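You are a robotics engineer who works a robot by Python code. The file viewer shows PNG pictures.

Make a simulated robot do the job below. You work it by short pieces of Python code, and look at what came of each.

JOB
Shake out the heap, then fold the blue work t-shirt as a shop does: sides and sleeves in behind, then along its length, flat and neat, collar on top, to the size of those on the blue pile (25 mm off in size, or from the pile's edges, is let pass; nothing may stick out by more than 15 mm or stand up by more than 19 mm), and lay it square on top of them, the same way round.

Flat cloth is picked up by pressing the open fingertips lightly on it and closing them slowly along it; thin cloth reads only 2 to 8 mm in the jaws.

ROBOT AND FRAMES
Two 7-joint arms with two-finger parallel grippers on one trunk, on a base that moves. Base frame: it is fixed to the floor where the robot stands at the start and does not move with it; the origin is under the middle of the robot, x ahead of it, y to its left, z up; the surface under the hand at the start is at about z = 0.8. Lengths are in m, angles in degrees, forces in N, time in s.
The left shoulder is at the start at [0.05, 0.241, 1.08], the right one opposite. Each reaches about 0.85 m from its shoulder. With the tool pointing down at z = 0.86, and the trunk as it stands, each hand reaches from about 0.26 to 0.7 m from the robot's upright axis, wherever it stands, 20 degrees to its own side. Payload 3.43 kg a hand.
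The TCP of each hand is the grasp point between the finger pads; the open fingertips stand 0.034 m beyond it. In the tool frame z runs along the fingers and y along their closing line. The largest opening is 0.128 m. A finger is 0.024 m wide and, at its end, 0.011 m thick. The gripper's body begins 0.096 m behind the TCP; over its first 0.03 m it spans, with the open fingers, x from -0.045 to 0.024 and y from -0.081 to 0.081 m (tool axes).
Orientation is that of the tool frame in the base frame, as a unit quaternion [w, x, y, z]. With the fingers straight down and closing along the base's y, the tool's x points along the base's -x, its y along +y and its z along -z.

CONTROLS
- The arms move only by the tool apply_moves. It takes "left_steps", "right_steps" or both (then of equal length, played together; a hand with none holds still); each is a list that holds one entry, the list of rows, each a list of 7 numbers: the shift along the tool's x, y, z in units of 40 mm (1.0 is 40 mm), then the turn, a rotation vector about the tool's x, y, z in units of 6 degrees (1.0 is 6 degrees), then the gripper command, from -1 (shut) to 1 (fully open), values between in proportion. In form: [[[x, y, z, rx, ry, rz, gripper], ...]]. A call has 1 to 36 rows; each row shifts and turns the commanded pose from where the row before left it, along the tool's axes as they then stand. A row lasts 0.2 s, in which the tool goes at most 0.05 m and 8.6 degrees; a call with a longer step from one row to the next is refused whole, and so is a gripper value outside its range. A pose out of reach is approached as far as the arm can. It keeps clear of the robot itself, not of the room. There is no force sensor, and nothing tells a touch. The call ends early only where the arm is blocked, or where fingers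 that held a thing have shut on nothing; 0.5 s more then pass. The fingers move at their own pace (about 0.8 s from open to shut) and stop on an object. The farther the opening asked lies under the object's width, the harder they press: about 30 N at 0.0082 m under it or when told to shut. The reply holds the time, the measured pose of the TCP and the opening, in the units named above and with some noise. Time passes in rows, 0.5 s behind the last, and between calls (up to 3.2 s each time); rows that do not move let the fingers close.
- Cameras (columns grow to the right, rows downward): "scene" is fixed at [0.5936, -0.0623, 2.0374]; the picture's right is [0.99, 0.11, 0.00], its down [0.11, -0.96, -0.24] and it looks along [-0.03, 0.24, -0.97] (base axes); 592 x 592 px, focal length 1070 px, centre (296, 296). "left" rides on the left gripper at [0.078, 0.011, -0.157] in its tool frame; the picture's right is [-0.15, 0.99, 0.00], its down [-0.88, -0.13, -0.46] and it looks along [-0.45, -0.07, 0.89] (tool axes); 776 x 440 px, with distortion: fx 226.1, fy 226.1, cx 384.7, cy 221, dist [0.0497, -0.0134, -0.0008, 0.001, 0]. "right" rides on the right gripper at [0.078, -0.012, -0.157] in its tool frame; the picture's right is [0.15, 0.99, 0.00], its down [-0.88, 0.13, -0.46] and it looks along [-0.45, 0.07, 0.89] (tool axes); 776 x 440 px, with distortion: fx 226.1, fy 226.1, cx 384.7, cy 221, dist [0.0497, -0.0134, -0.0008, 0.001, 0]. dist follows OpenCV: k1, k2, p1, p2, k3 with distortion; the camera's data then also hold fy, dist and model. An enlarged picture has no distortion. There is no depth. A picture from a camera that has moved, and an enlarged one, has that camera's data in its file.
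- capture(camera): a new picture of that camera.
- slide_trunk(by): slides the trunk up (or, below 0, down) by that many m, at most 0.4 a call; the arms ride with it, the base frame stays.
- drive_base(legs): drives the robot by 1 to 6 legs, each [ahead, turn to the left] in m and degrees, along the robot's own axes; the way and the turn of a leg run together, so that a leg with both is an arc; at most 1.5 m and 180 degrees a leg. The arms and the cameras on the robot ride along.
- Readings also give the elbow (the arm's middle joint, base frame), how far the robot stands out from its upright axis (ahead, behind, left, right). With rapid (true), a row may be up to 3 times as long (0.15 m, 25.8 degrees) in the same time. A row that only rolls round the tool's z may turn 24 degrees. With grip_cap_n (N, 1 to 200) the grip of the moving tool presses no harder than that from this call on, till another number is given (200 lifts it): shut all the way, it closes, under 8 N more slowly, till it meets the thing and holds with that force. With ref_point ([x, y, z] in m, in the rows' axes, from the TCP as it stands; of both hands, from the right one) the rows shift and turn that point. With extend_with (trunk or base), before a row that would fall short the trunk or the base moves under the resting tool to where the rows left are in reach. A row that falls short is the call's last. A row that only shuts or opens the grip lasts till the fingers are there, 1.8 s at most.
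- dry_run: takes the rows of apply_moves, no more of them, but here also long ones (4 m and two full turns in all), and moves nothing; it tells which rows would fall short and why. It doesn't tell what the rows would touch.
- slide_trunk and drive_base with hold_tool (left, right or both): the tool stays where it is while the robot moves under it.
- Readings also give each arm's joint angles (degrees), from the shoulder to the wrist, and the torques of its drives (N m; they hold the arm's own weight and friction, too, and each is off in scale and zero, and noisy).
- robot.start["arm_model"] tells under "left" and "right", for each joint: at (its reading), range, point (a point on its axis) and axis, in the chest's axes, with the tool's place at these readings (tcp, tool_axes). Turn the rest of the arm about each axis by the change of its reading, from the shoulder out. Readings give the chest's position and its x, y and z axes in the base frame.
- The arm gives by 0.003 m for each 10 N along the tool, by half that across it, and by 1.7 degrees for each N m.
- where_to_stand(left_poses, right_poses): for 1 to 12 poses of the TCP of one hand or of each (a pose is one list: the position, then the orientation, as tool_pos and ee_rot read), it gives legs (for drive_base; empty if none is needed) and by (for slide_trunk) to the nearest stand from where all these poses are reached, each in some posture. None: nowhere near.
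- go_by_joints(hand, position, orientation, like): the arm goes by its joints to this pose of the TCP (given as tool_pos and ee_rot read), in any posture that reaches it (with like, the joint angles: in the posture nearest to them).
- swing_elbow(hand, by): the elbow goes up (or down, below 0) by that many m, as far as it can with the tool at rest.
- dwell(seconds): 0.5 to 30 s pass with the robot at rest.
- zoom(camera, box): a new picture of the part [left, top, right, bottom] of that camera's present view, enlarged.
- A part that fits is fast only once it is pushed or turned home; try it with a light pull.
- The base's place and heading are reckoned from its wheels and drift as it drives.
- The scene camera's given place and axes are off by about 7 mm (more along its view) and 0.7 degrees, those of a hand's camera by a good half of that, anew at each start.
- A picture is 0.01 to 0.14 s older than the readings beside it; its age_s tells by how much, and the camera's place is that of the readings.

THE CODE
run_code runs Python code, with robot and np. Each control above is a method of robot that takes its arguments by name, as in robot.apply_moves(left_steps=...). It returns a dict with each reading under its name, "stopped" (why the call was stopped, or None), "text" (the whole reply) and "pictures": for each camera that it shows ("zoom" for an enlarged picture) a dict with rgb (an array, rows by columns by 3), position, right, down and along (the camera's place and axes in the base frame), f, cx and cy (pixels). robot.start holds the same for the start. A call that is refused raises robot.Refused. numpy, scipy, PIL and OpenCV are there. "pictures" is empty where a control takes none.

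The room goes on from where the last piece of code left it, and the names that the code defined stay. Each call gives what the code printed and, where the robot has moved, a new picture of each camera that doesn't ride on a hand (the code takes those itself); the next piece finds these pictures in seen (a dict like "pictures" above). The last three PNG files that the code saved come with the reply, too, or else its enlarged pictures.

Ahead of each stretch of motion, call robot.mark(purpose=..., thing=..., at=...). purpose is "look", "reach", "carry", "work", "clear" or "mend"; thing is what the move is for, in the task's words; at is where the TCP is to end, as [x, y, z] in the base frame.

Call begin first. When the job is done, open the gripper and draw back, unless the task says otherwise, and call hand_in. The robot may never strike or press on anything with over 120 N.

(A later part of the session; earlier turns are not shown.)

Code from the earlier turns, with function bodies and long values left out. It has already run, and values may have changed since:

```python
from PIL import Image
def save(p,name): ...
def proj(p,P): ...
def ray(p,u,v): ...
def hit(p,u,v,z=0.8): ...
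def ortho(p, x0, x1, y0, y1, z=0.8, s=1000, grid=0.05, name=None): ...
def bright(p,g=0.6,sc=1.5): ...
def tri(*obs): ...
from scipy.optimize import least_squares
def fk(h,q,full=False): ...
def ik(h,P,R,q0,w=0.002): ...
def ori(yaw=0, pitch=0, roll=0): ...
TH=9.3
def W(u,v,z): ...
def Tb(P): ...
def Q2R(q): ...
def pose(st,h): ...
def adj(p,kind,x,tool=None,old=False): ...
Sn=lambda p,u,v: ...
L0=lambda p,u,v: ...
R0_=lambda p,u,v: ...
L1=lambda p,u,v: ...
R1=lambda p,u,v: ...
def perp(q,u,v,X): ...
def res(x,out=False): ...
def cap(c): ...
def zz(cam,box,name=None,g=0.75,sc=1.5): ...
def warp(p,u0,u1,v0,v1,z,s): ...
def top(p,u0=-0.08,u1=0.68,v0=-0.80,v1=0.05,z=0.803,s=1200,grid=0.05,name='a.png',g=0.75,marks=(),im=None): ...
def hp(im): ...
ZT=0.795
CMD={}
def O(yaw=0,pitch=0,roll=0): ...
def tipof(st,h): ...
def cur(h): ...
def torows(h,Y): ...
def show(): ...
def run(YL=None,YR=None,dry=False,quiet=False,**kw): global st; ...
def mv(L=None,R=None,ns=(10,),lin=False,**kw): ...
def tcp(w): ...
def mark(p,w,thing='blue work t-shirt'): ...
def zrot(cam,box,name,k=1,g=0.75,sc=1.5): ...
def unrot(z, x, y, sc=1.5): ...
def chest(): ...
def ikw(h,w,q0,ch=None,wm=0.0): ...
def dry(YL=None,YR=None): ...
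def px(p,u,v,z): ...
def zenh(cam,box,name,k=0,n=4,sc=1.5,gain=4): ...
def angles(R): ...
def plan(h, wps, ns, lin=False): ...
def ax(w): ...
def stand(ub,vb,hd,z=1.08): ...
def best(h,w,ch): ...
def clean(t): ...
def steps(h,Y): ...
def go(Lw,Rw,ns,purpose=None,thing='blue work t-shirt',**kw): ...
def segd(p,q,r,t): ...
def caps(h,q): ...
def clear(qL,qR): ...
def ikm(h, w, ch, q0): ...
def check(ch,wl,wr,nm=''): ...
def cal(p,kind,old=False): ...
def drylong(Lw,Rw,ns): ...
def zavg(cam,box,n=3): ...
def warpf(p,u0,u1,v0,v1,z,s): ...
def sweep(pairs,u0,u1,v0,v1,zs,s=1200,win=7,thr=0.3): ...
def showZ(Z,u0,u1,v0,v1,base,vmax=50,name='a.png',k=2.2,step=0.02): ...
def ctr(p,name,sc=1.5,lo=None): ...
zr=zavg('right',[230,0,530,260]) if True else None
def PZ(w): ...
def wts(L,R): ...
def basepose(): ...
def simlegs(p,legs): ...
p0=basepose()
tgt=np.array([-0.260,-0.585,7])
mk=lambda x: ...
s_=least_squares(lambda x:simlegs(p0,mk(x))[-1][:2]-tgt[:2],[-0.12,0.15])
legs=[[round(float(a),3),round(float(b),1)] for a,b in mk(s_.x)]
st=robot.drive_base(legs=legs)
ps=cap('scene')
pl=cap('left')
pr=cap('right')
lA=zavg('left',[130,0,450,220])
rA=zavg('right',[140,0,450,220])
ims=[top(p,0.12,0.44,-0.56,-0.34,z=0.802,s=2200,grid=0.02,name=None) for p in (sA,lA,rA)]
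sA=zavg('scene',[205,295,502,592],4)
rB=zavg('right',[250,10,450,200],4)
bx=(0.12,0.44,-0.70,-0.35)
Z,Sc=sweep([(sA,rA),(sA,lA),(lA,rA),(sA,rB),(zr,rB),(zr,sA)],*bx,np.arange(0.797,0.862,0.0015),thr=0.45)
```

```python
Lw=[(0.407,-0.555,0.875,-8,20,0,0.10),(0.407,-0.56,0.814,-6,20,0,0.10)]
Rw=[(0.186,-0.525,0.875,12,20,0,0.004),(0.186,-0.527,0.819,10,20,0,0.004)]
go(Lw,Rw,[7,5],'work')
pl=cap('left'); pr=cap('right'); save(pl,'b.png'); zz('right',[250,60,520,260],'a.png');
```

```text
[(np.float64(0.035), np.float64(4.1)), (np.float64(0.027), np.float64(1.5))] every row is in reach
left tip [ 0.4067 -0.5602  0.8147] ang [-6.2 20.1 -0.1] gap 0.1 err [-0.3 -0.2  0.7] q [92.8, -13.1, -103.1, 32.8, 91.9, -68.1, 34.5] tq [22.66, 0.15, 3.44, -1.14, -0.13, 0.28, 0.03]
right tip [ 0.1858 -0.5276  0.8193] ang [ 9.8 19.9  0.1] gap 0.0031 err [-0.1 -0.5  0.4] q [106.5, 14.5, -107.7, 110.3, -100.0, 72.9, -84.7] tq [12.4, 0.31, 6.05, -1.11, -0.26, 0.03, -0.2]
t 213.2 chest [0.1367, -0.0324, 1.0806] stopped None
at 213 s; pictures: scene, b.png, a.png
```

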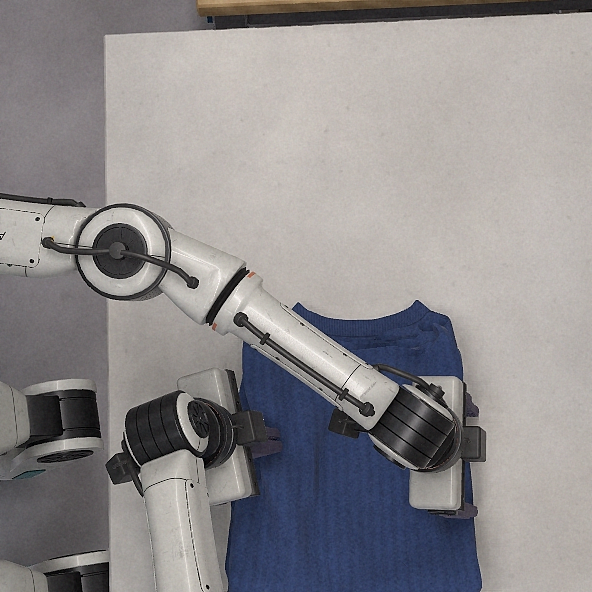

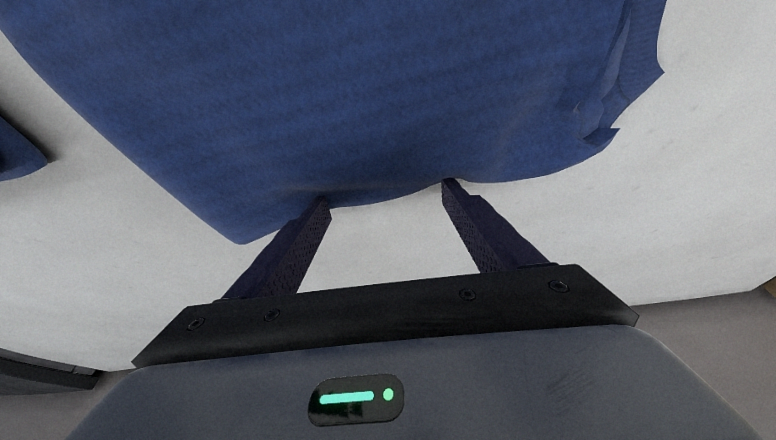

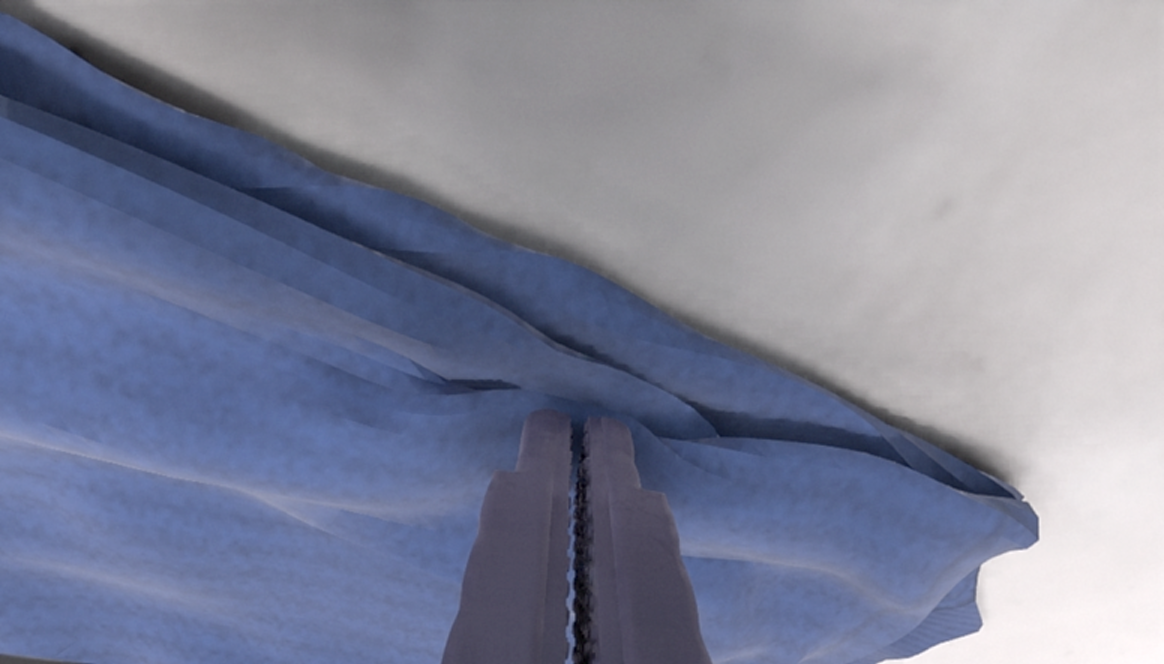

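```python
za=zavg('right',[200,20,560,260]); top(za,0.11,0.25,-0.64,-0.36,z=0.817,s=4000,grid=0.01,name='a.png');
```

```text
at 213 s; pictures: a.png
```

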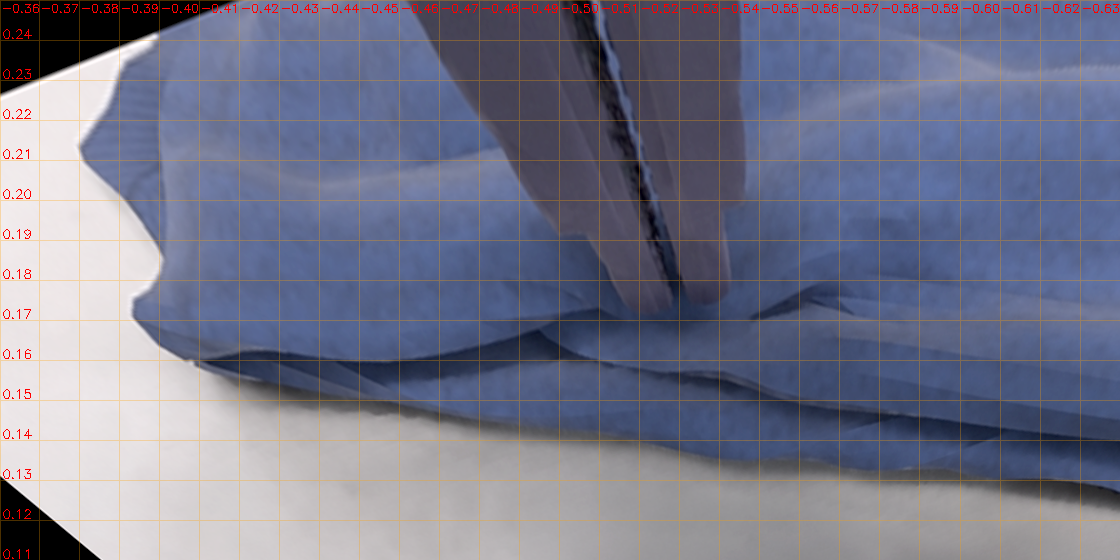

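```python
Rw=[(0.178,-0.527,0.842,10,28,0,0.004),(0.172,-0.527,0.8185,10,35,0,0.004),(0.150,-0.525,0.816,10,35,0,0.004)]
go(None,Rw,[3,4,6],'work')
za=zavg('right',[200,20,560,260]); top(za,0.11,0.25,-0.64,-0.36,z=0.817,s=4000,grid=0.01,name='a.png'); zz('right',[220,40,540,260],'b.png');
```

```text
[(np.float64(0.012), np.float64(3.4))] every row is in reach
left tip [ 0.4065 -0.5603  0.8147] ang [-6.2 19.9 -0.2] gap 0.1 err [-0.4 -0.2  0.8] q [92.8, -13.1, -103.0, 32.8, 91.9, -68.1, 34.5] tq [22.36, -0.07, 3.41, -1.52, -0.17, 0.22, 0.01]
right tip [ 0.1494 -0.5257  0.8162] ang [ 9.9 35.  -0.1] gap 0.0031 err [-0.5 -0.7  0.1] q [107.3, 7.9, -112.0, 125.9, -119.7, 80.4, -58.6] tq [12.11, 0.53, 6.19, -0.77, -0.55, 0.44, -0.09]
t 216.3 chest [0.1368, -0.0324, 1.0806] stopped None
at 216 s; pictures: scene, a.png, b.png
```

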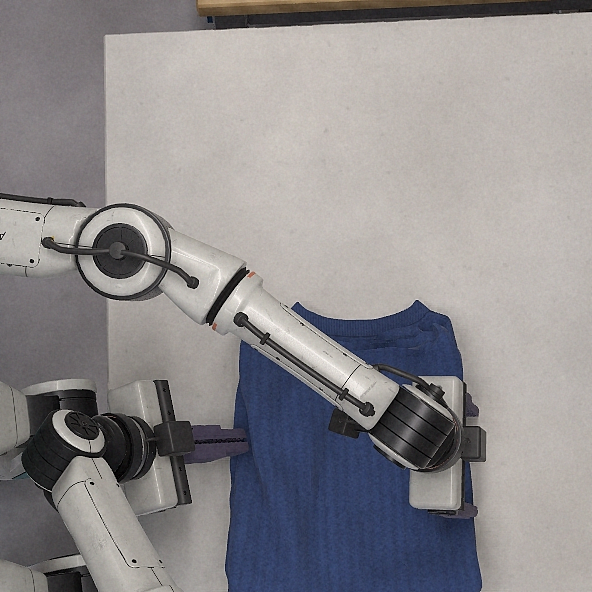

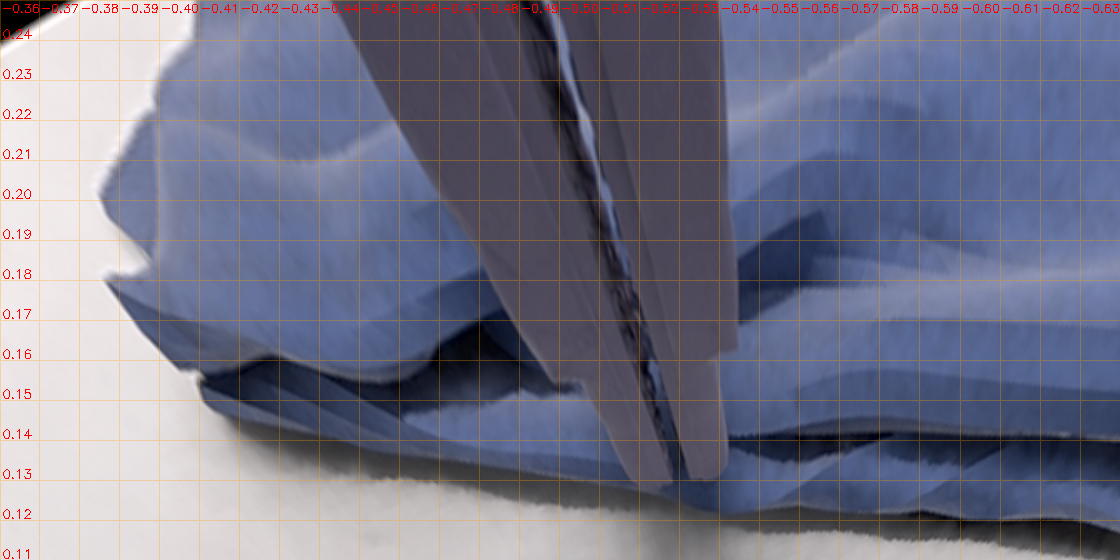

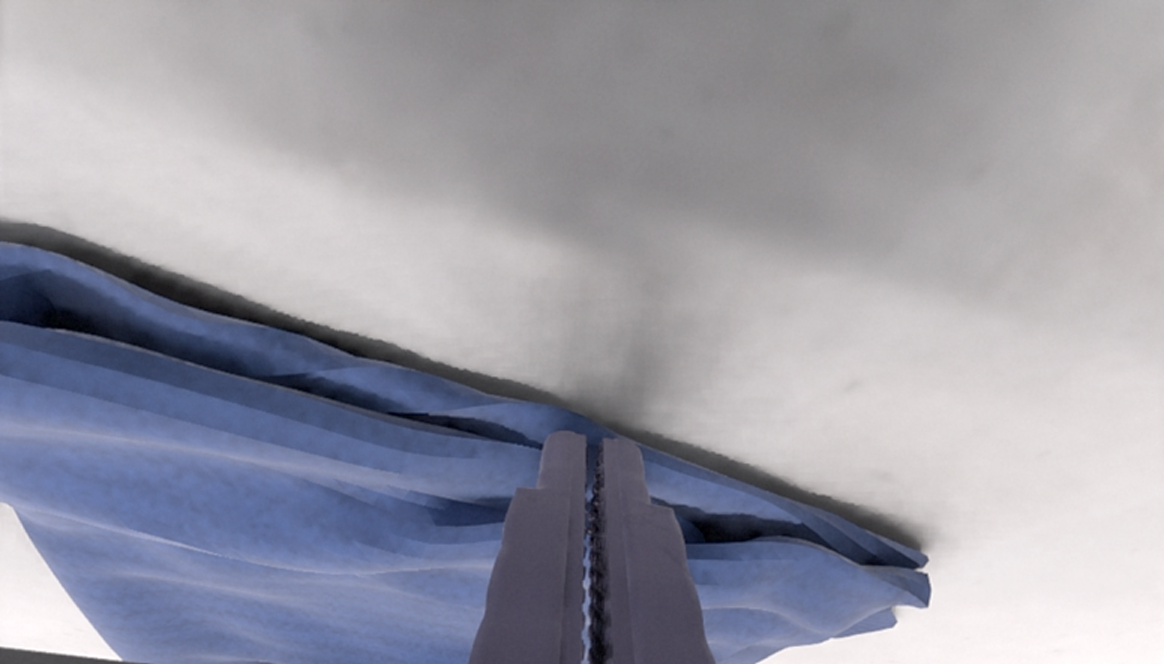

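```python
sB=zavg('scene',[205,295,502,592],4); top(sB,0.10,0.44,-0.72,-0.34,z=0.82,s=2600,grid=0.02,name='a.png'); zz('right',[400,130,500,230],'b.png');
```

```text
at 216 s; pictures: a.png, b.png
```

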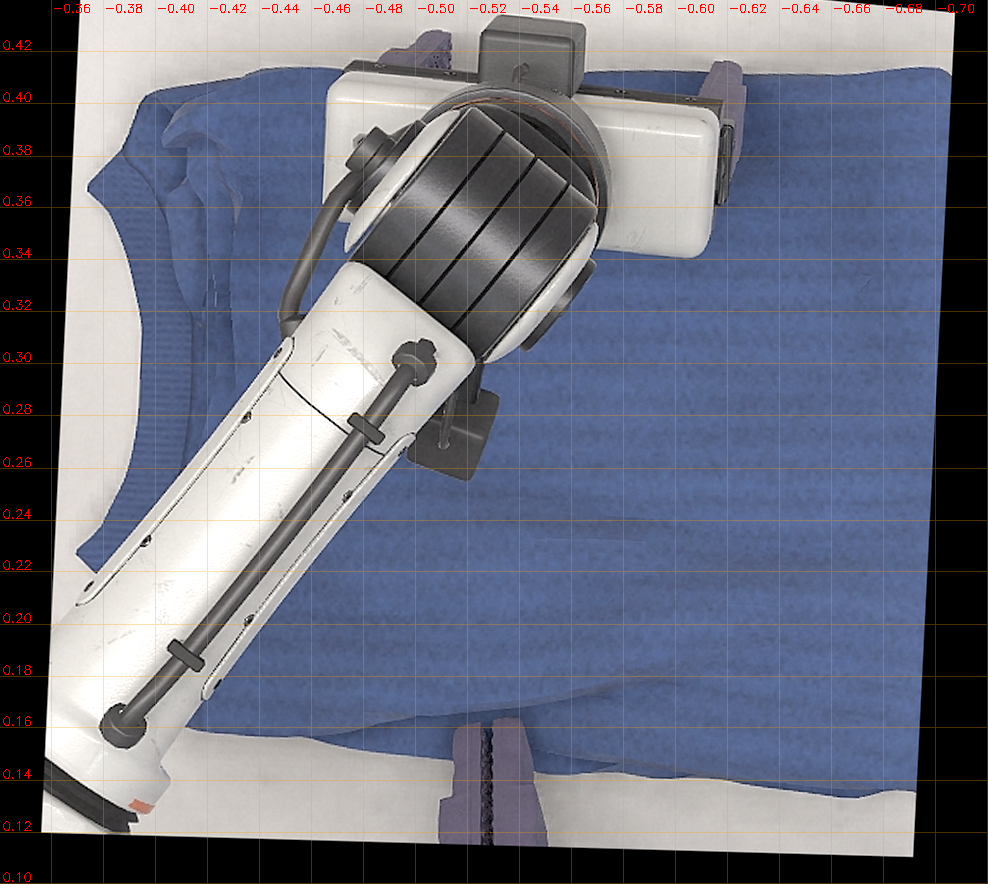

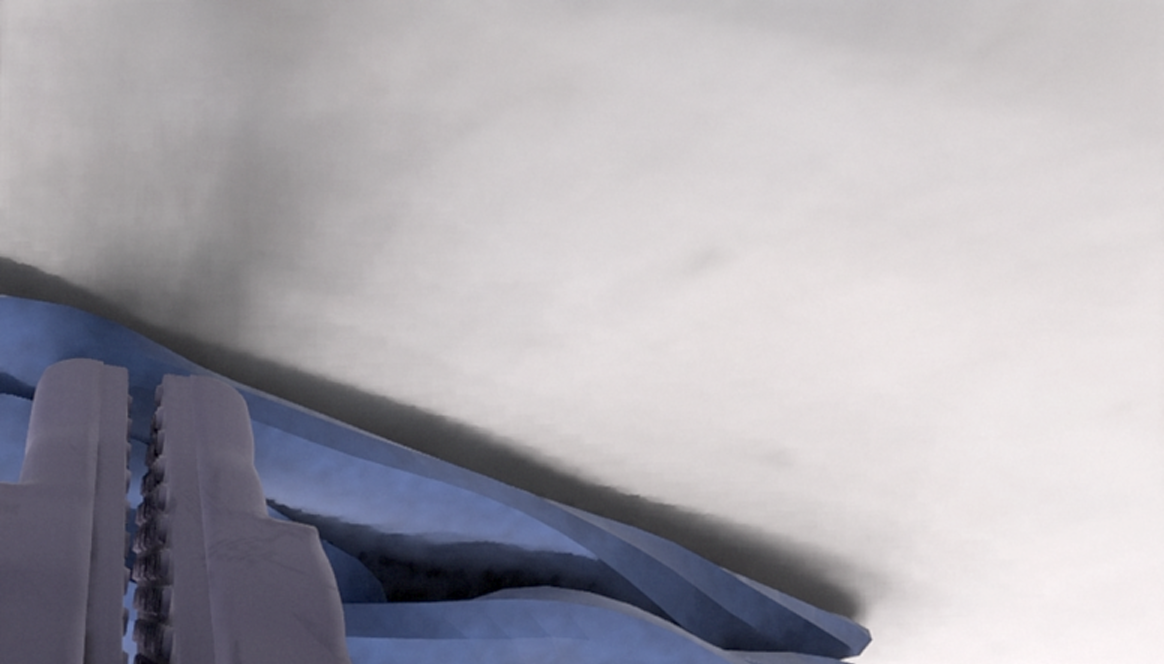

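```python
Rw=[(0.152,-0.52,0.85,10,33,0,0.004),(0.198,-0.432,0.858,14,28,0,0.004),(0.198,-0.430,0.8175,14,28,0,0.004),(0.175,-0.424,0.816,14,28,0,0.004)]
go(None,Rw,[2,5,4,6],'work')
sB=zavg('scene',[205,295,502,592],2); top(sB,0.10,0.44,-0.72,-0.34,z=0.82,s=2600,grid=0.02,name='a.png'); zz('right',[160,20,520,260],'b.png');
```

```text
[(np.float64(0.028), np.float64(1.7))] right hand would fall short: row 7 (row 7: the arm would meet the other arm; short by 0.01 m and 0.0 degrees; ; )
NOT RUN
at 216 s; pictures: scene, a.png, b.png
```

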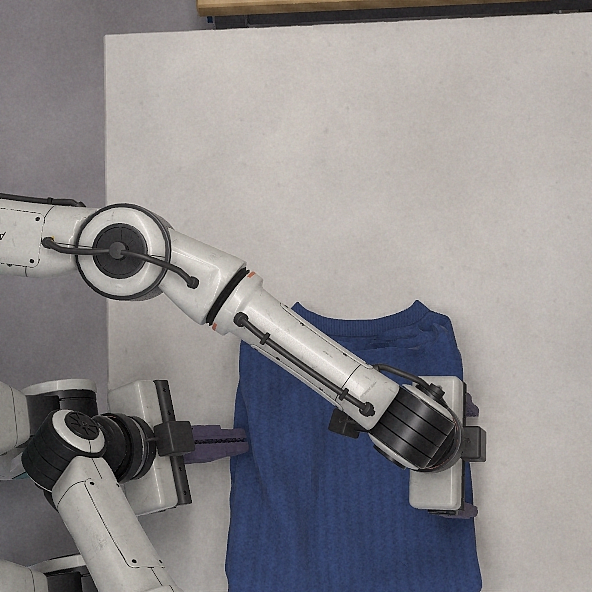

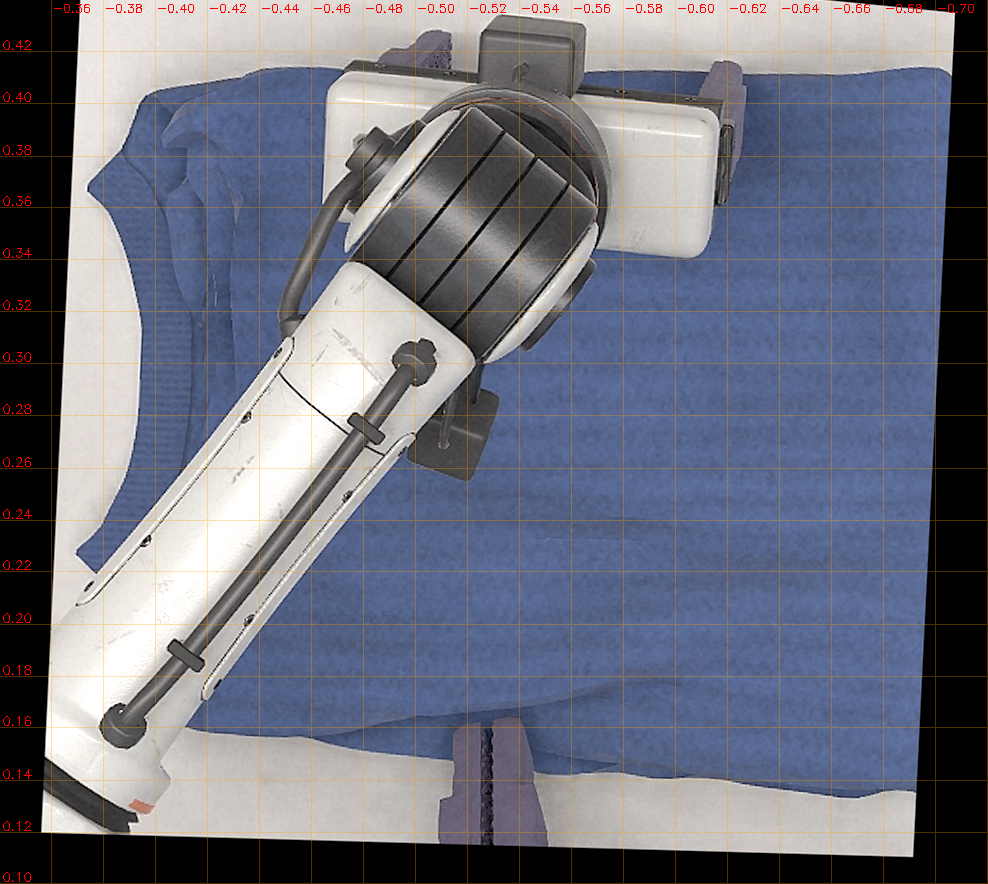

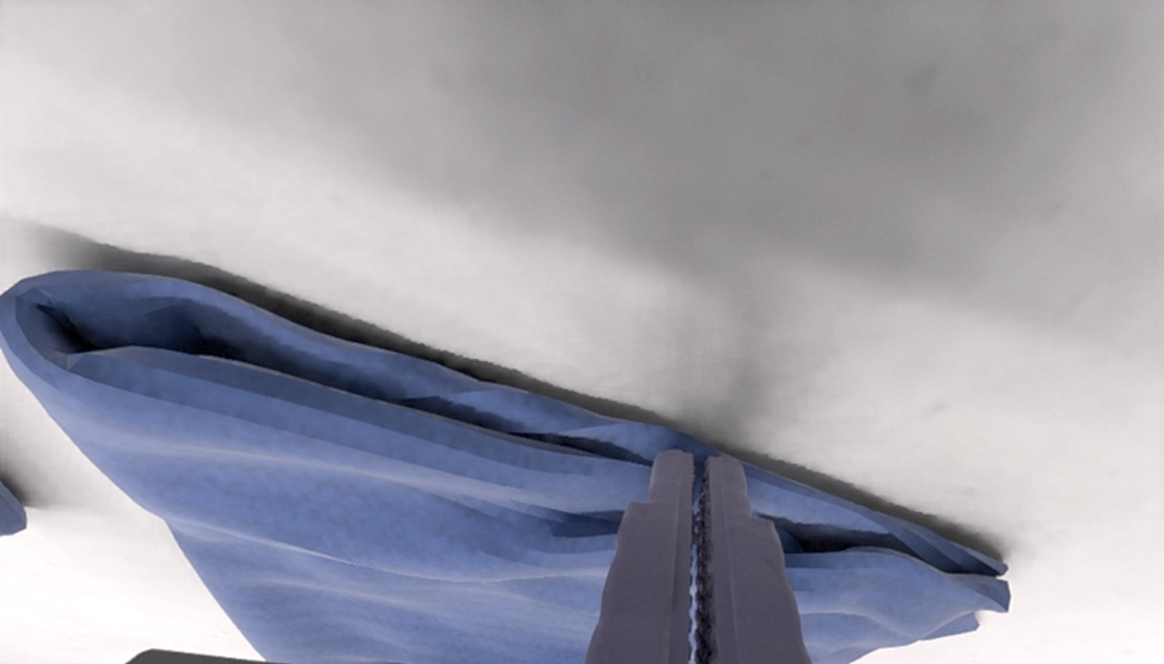

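```python
ZTB=0.7972
def fingers(w):
    R=O(*w[3:6]); T=W(*w[:3]); g=w[6]; out={}
    for s in (1,-1):
        c=np.array([Tb(T+R@np.array([x,s*y,0])) for x in(-.012,.012) for y in (g/2,g/2+.011)])
        out['+v' if c[:,1].mean()>w[1] else '-v']=(c[c[:,2].argmin()],Tb(T+R@np.array([0,s*g/2,0])))
    return out
def edgepose(ui,vi,zi,zo,yaw,pitch,g,rmax=20):
    # inner (-v) pad edge centre at (ui,vi), its lowest corner at zi; the outer finger's lowest corner at zo
    ro=-min(rmax,np.degrees(np.arcsin(min(1,(zi-zo)/(g+.011)))))
    w=np.array([0,0,0,yaw,pitch,ro,g],float); f=fingers(w)['-v']
    w[0]=ui-f[1][0]; w[1]=vi-f[1][1]; w[2]=zi-f[0][2]; return w
wl=edgepose(0.378,-0.459,0.8098,ZTB-0.0005,-12,10,0.085); print(np.round(wl,4),fingers(wl))
up=wl.copy(); up[2]+=0.055
Lw=[(0.405,-0.555,0.858,-6,19,0,0.10),tuple(up),tuple(wl),None]
Rw=[(0.152,-0.52,0.85,10,33,0,0.004),(0.198,-0.432,0.858,14,28,0,0.004),(0.198,-0.430,0.8175,14,28,0,0.004),(0.175,-0.424,0.816,14,28,0,0.004)]
if go(Lw,Rw,[3,6,5,6],'work'):
    sB=zavg('scene',[205,295,502,592],3); top(sB,0.10,0.44,-0.72,-0.34,z=0.82,s=2600,grid=0.02,name='a.png'); zz('right',[140,20,500,260],'b.png'); zz('left',[160,60,500,280],'c.png');
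```

```text
[  0.3868  -0.4178   0.8061 -12.      10.      -7.843    0.085 ] {'+v': (array([ 0.38615425, -0.36379731,  0.7967    ]), array([ 0.39550718, -0.37663519,  0.80026533])), '-v': (array([ 0.36638143, -0.4568211 ,  0.8098    ]), array([ 0.378     , -0.459     ,  0.81186429]))}
[(np.float64(0.034), np.float64(3.2)), (np.float64(0.024), np.float64(1.4))] every row is in reach
left tip [ 0.3868 -0.418   0.8087] ang [-11.9   9.8  -7.7] gap 0.084 err [ 0.2 -0.2  2.7] q [91.4, 7.2, -97.0, 38.0, 101.8, -75.7, 11.5] tq [20.66, -0.49, 3.52, -0.95, 0.07, 0.19, 0.01]
right tip [ 0.1742 -0.4249  0.8169] ang [13.6 28.1 -0. ] gap 0.0031 err [-0.7 -0.9  0.9] q [103.9, -3.5, -106.5, 100.1, -107.9, 74.6, -78.2] tq [12.52, 0.81, 6.38, -0.77, -0.17, 0.08, -0.13]
t 220.8 chest [0.1365, -0.0326, 1.0811] stopped None
at 221 s; pictures: scene, a.png, b.png, c.png
```

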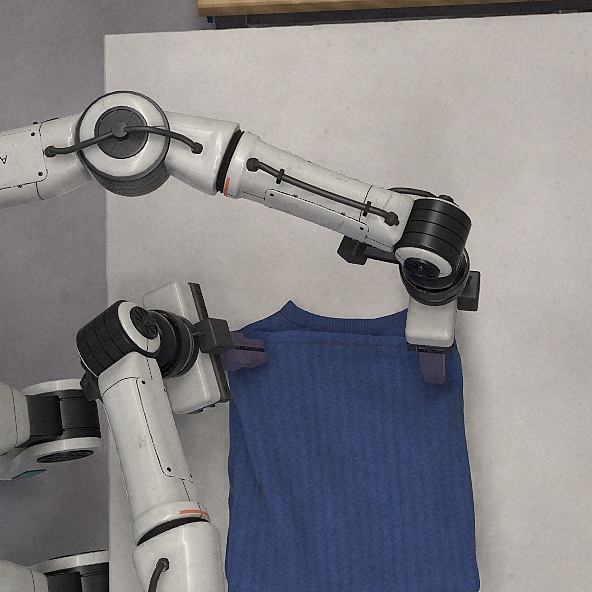

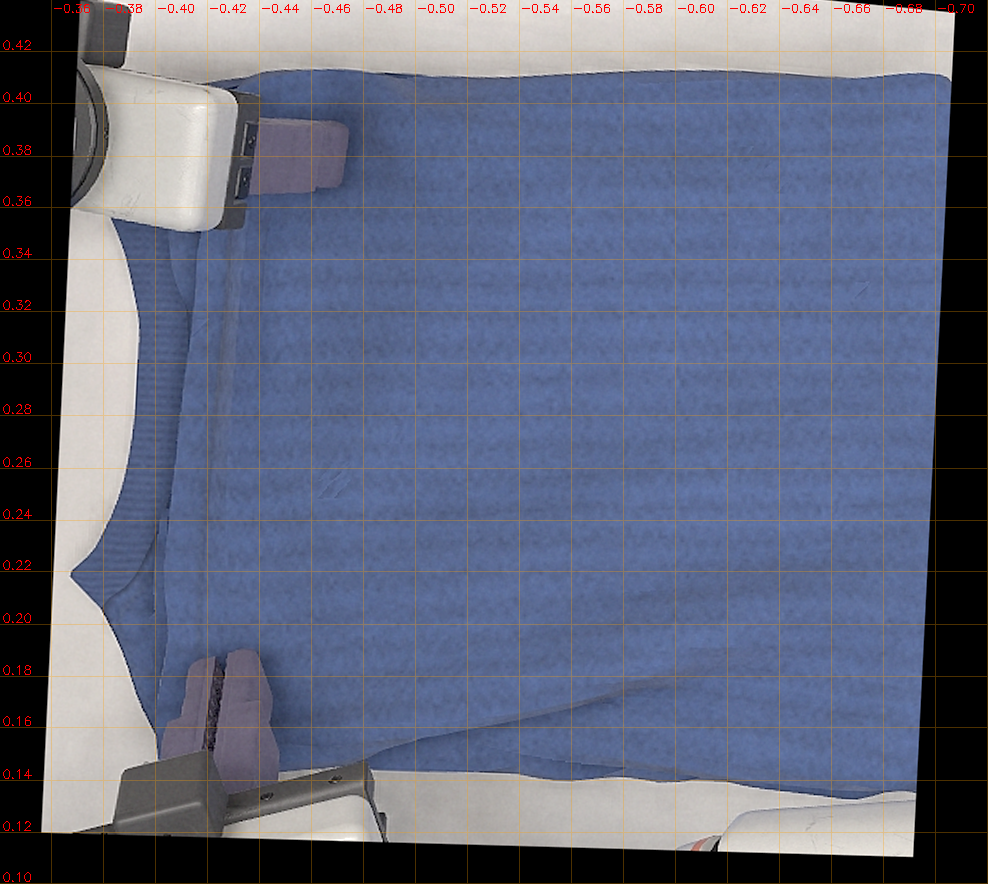

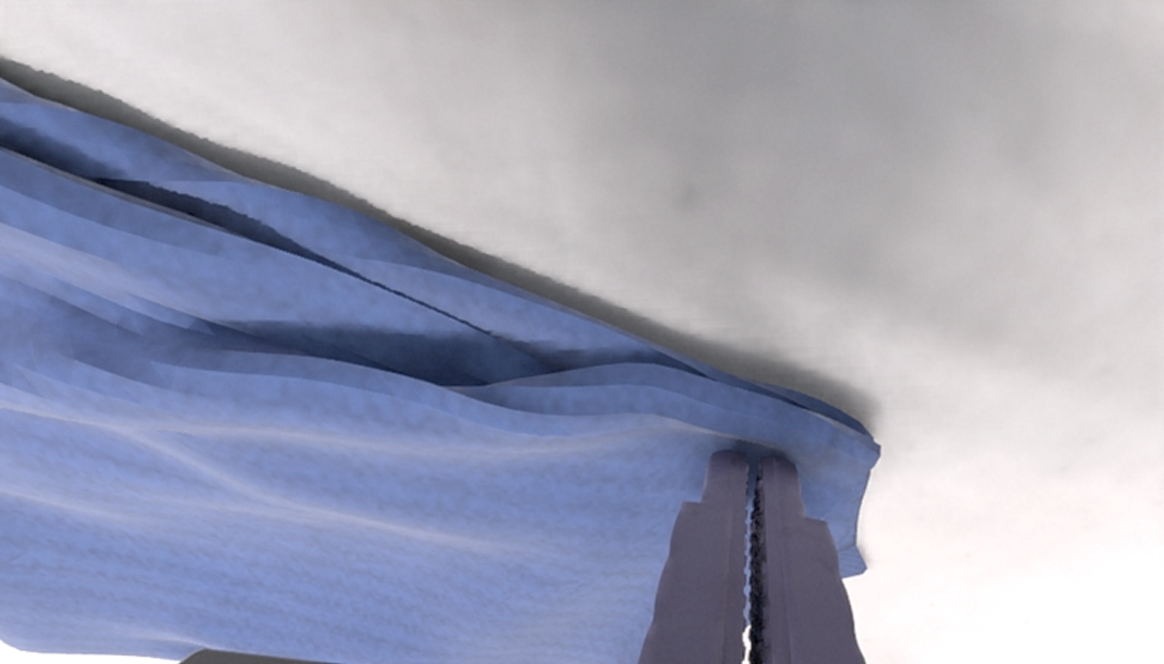

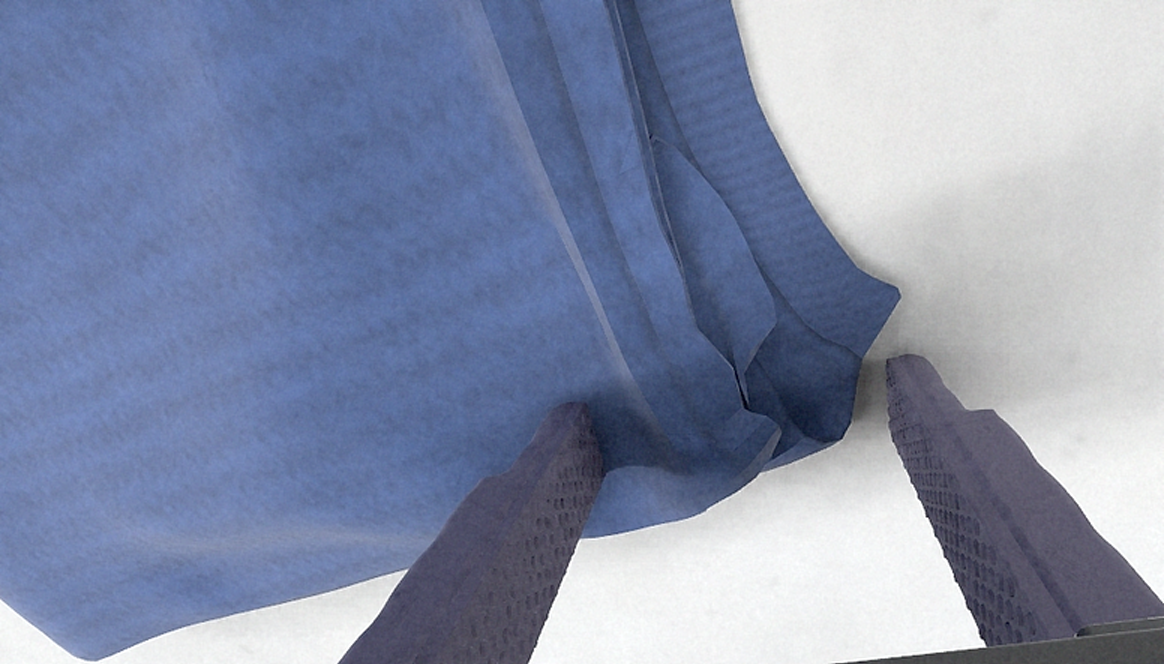

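```python
lB=zavg('left',[60,0,400,280],4); rB=zavg('right',[120,60,460,260],3); lC=zavg('left',[100,120,320,280],4)
bx=(0.12,0.44,-0.70,-0.35)
Z,Sc=sweep([(sB,lB),(sB,rB),(sB,lC)],*bx,np.arange(0.797,0.862,0.0015),thr=0.40)
showZ(Z,*bx,0.797,vmax=55,name='a.png'); Image.fromarray(bright(lB,0.75,1.5)).save('b.png')
```

```text
at 221 s; pictures: a.png, b.png
```

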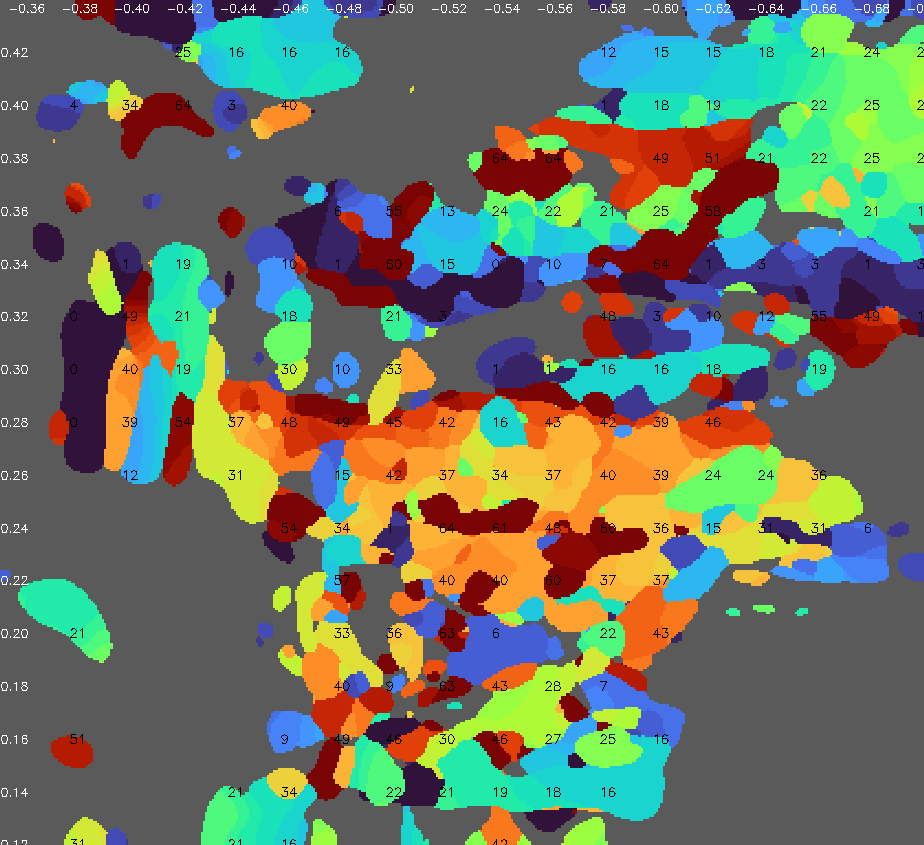

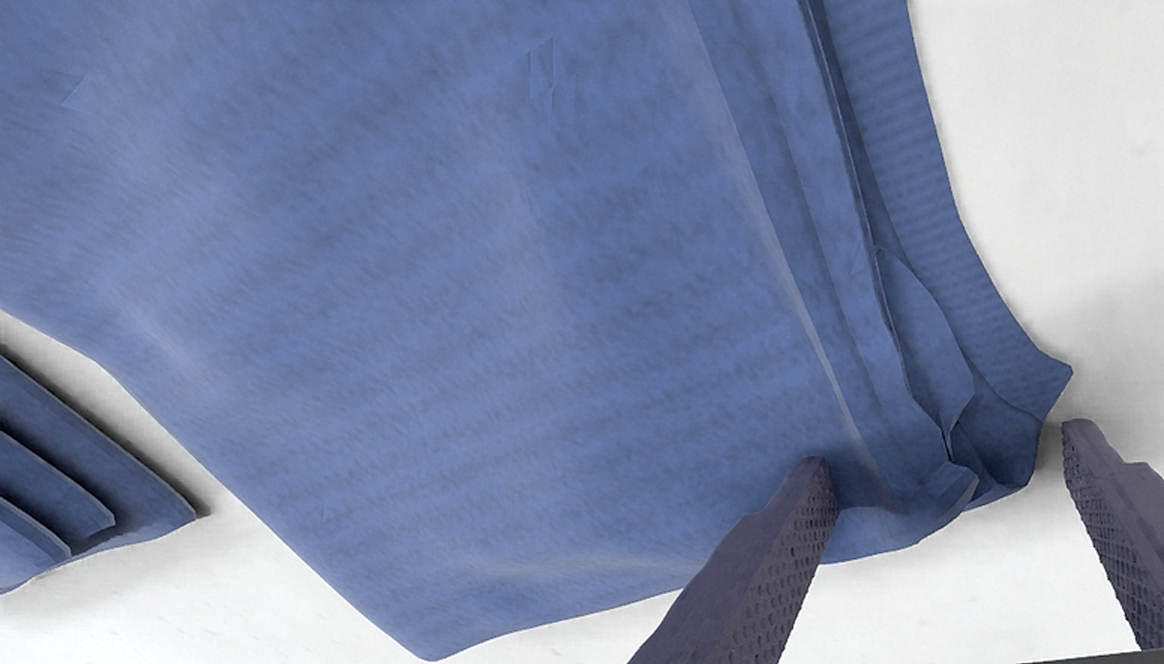

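```python
def closing(ui,vi,zi,zo,yaw,pitch,g0,g1,n,rmax=20):
    gs=np.linspace(g0,g1,n+1)[1:]; return np.array([edgepose(ui,vi,zi,zo,yaw,pitch,g,rmax) for g in gs])
wr=edgepose(0.198,-0.467,0.8118,0.7972,20,16,0.085); print(np.round(wr,4),fingers(wr))
up=wr.copy(); up[2]+=0.045
Rw=[(0.173,-0.424,0.848,15,26,-1,0.03),tuple(up),tuple(wr)]
endL=edgepose(0.378,-0.459,0.811,0.7982,-12,10,0.024); endR=edgepose(0.198,-0.467,0.8118,0.7972,20,16,0.024)
print(drylong([None,None,None,tuple(endL)],Rw+[tuple(endR)],[3,4,5,8]))
```

```text
[ 0.1836 -0.4275  0.8086 20.     16.     -8.7477  0.085 ] {'+v': (array([ 0.15488056, -0.38225682,  0.7972    ]), array([ 0.16926646, -0.38805525,  0.80214209])), '-v': (array([ 0.18733256, -0.47141795,  0.8118    ]), array([ 0.198     , -0.467     ,  0.81506917]))}
every row is in reach
at 221 s; pictures: scene
```

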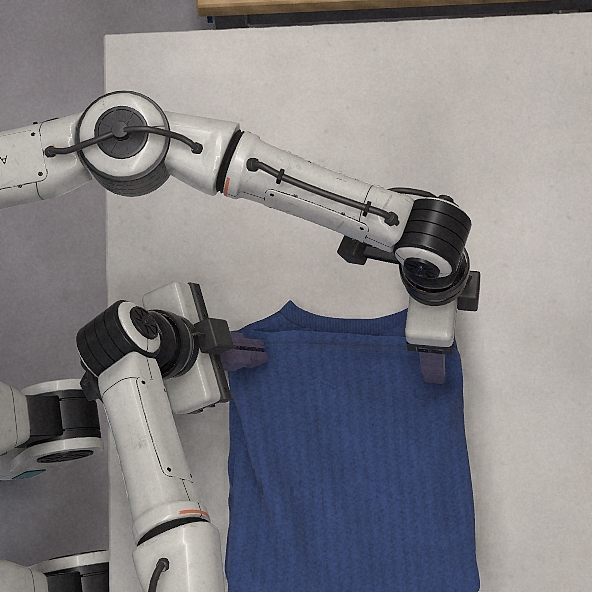

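```python
for yw,pt in ((12,12),(15,13),(18,14),(20,16)):
    ui=0.170+0.085*np.sin(np.radians(yw))
    wr=edgepose(ui,-0.467,0.8118,0.7972,yw,pt,0.085); up=wr.copy(); up[2]+=0.045
    Rw=[(0.173,-0.424,0.848,14,25,-1,0.03),tuple(up),tuple(wr)]
    endR=edgepose(ui,-0.467,0.8118,0.7972,yw,pt,0.020)
    t=drylong([None,None,None,tuple(endL)],Rw+[tuple(endR)],[3,4,5,8]); print(yw,pt,t[:160])
    if t.startswith('every'): break
GR=(ui,-0.467,yw,pt)
if t.startswith('every') and go(None,Rw,[3,4,5],'reach'):
    zz('right',[240,60,540,280],'a.png')
```

```text
12 12 every row is in reach
[(np.float64(0.015), np.float64(5.2))] every row is in reach
left tip [ 0.3867 -0.4181  0.8087] ang [-11.9   9.8  -7.7] gap 0.0843 err [ 0.1 -0.3  2.7] q [91.3, 7.2, -97.0, 38.0, 101.8, -75.7, 11.4] tq [20.88, -0.12, 3.43, -0.42, 0.16, 0.03, 0.08]
right tip [ 0.1779 -0.4266  0.8102] ang [11.8 11.8 -8.4] gap 0.085 err [-0.7 -1.   2.4] q [100.3, -10.9, -103.5, 76.5, -89.4, 84.0, -99.0] tq [10.95, 1.15, 4.96, -1.18, -0.35, -0.27, -0.06]
t 223.6 chest [0.1362, -0.0329, 1.0812] stopped None
at 224 s; pictures: scene, a.png
```

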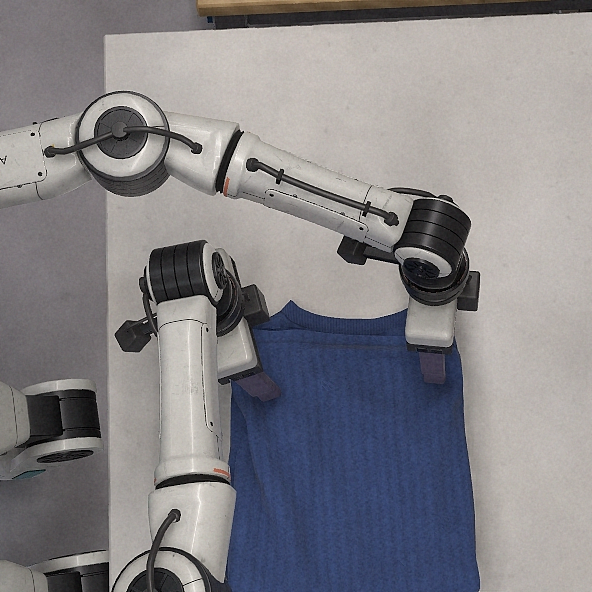

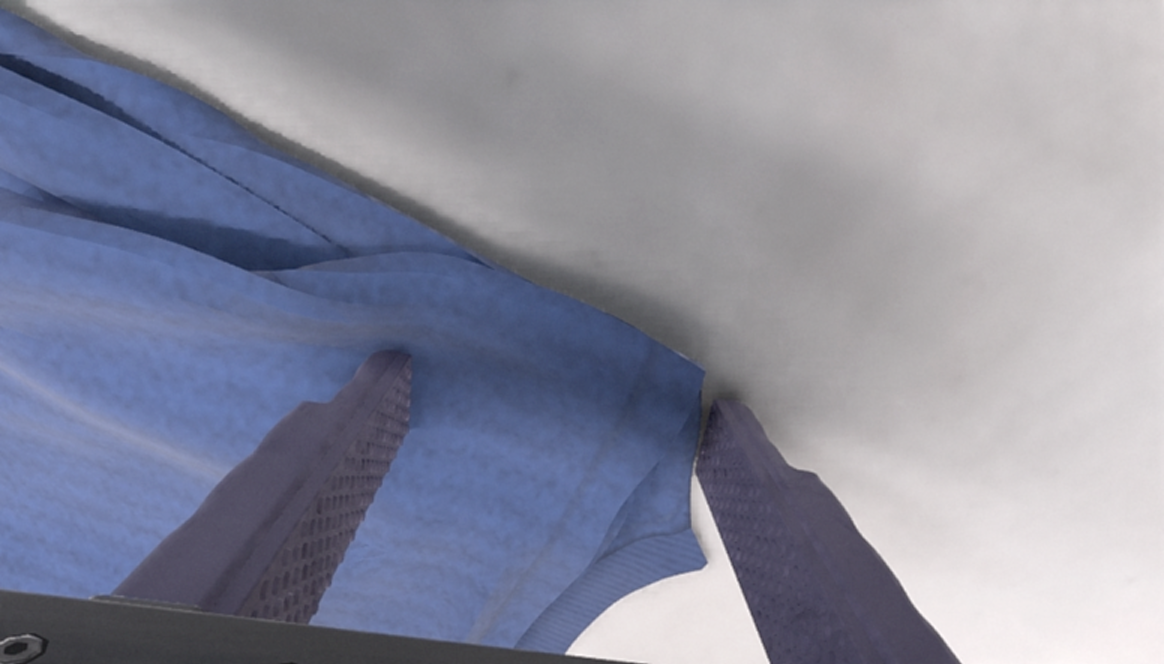

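```python
zz('right',[395,150,465,220],'a.png',g=0.9); zz('left',[395,150,465,220],'b.png',g=0.9); zz('left',[310,0,420,60],'c.png',g=0.9); print(ZT); p=cap('left'); save(p,'c.png')
```

```text
0.795
at 224 s; pictures: a.png, b.png, c.png
```

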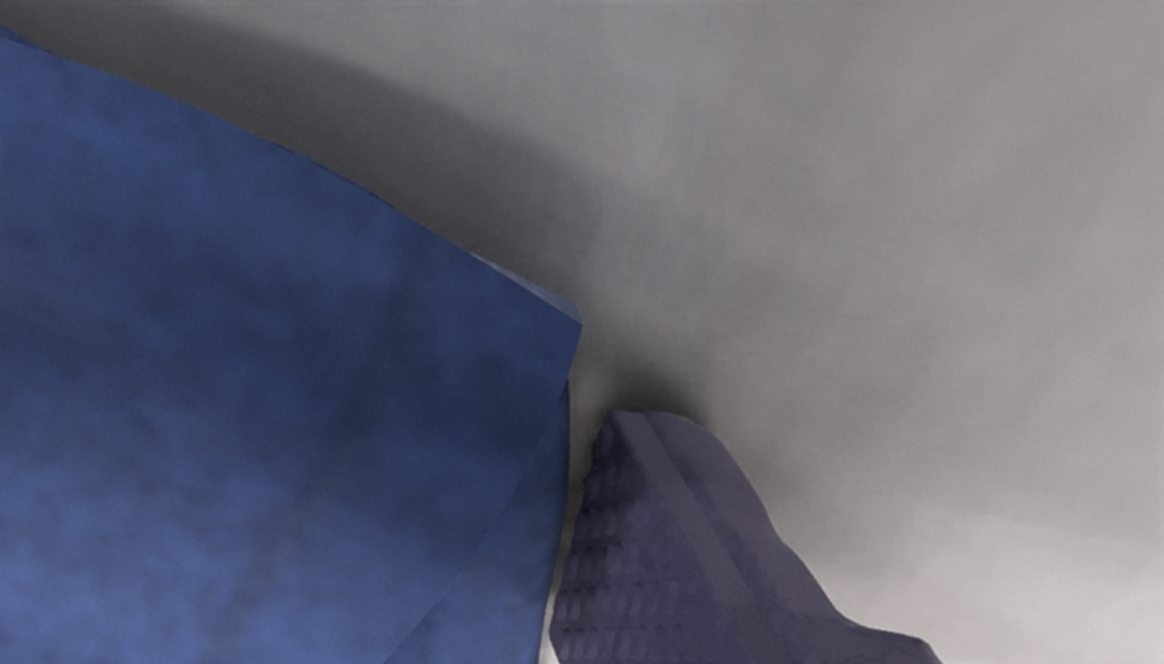

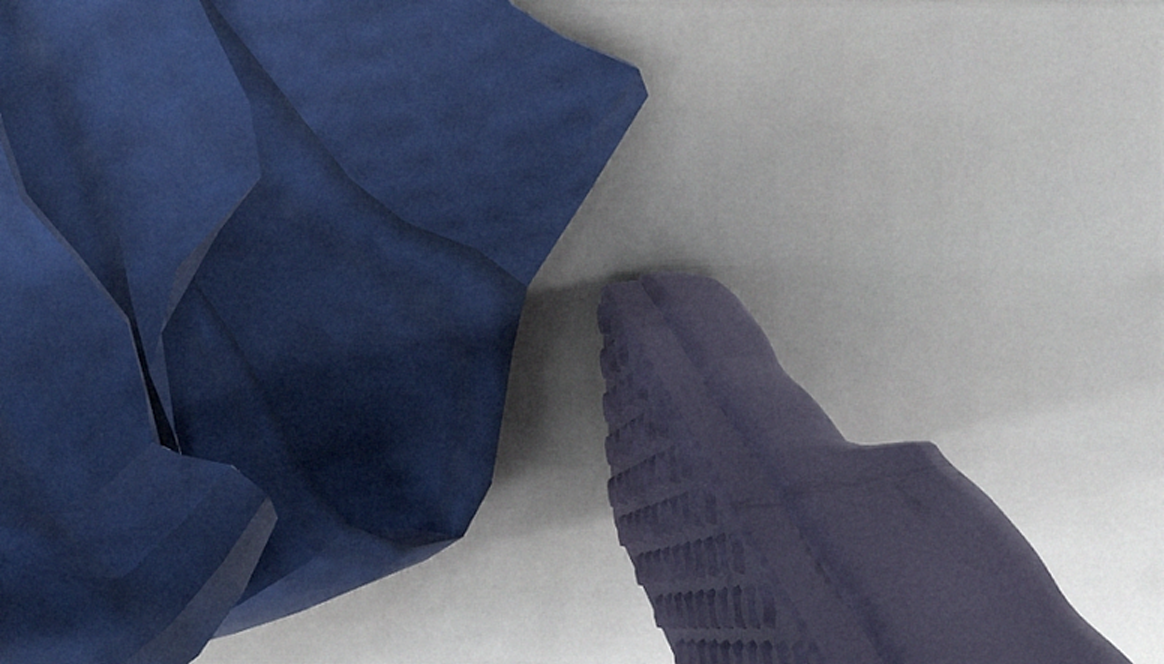

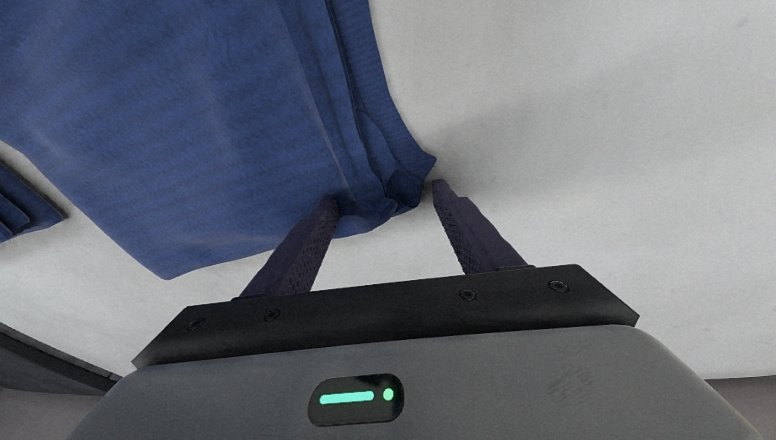

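```python
def closeY(h,gs):
    ui,vi,yw,pt=(0.378,-0.459,-12,10) if h=='left' else GR
    zi,zo=(0.8110,0.7950) if h=='left' else (0.8126,0.7942)
    Y=np.array([edgepose(ui,vi,zi,zo,yw,pt,g,23) for g in gs]); return Y
gs=[0.085,0.085,0.081,0.076,0.071,0.066,0.061,0.056,0.051]
YL=closeY('left',gs); YR=closeY('right',gs)
lead=np.r_[gs[1:],gs[-1]]; YL[:,6]=lead; YR[:,6]=lead
print(np.round(YL[[0,-1]],4),np.round(YR[[0,-1]],4)); t=dry(YL,YR); print(clean(t))
if t.startswith('every'):
    mark('reach',YL[-1]); run(YL,YR,grip_cap_n=16)
    zz('right',[290,100,490,250],'a.png'); zz('left',[290,110,490,260],'b.png')
```

```text
[[  0.3867  -0.418    0.806  -12.      10.      -9.5941   0.085 ]
 [  0.3831  -0.4349   0.8064 -12.      10.     -14.9552   0.051 ]] [[  0.179   -0.4262   0.8069  12.      12.     -11.0501   0.085 ]
 [  0.1826  -0.4432   0.8074  12.      12.     -17.264    0.051 ]]
every row is in reach
left tip [ 0.3835 -0.4305  0.8102] ang [-11.8  10.1 -13.8] gap 0.0503 err [-0.5  3.8  3.9] q [89.7, 8.3, -93.3, 37.2, 104.5, -75.5, 9.5] tq [17.67, -3.44, 4.79, 2.18, 1.26, 0.73, 0.08]
right tip [ 0.1802 -0.4386  0.8124] ang [ 12.3  12.  -16.3] gap 0.051 err [-3.   3.6  5.1] q [101.0, -15.5, -105.7, 71.6, -88.5, 89.6, -101.5] tq [9.06, 2.98, 0.72, -1.44, -0.12, 1.45, -0.24]
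t 225.7 chest [0.1355, -0.0321, 1.0812] stopped None
at 226 s; pictures: scene, a.png, b.png
```

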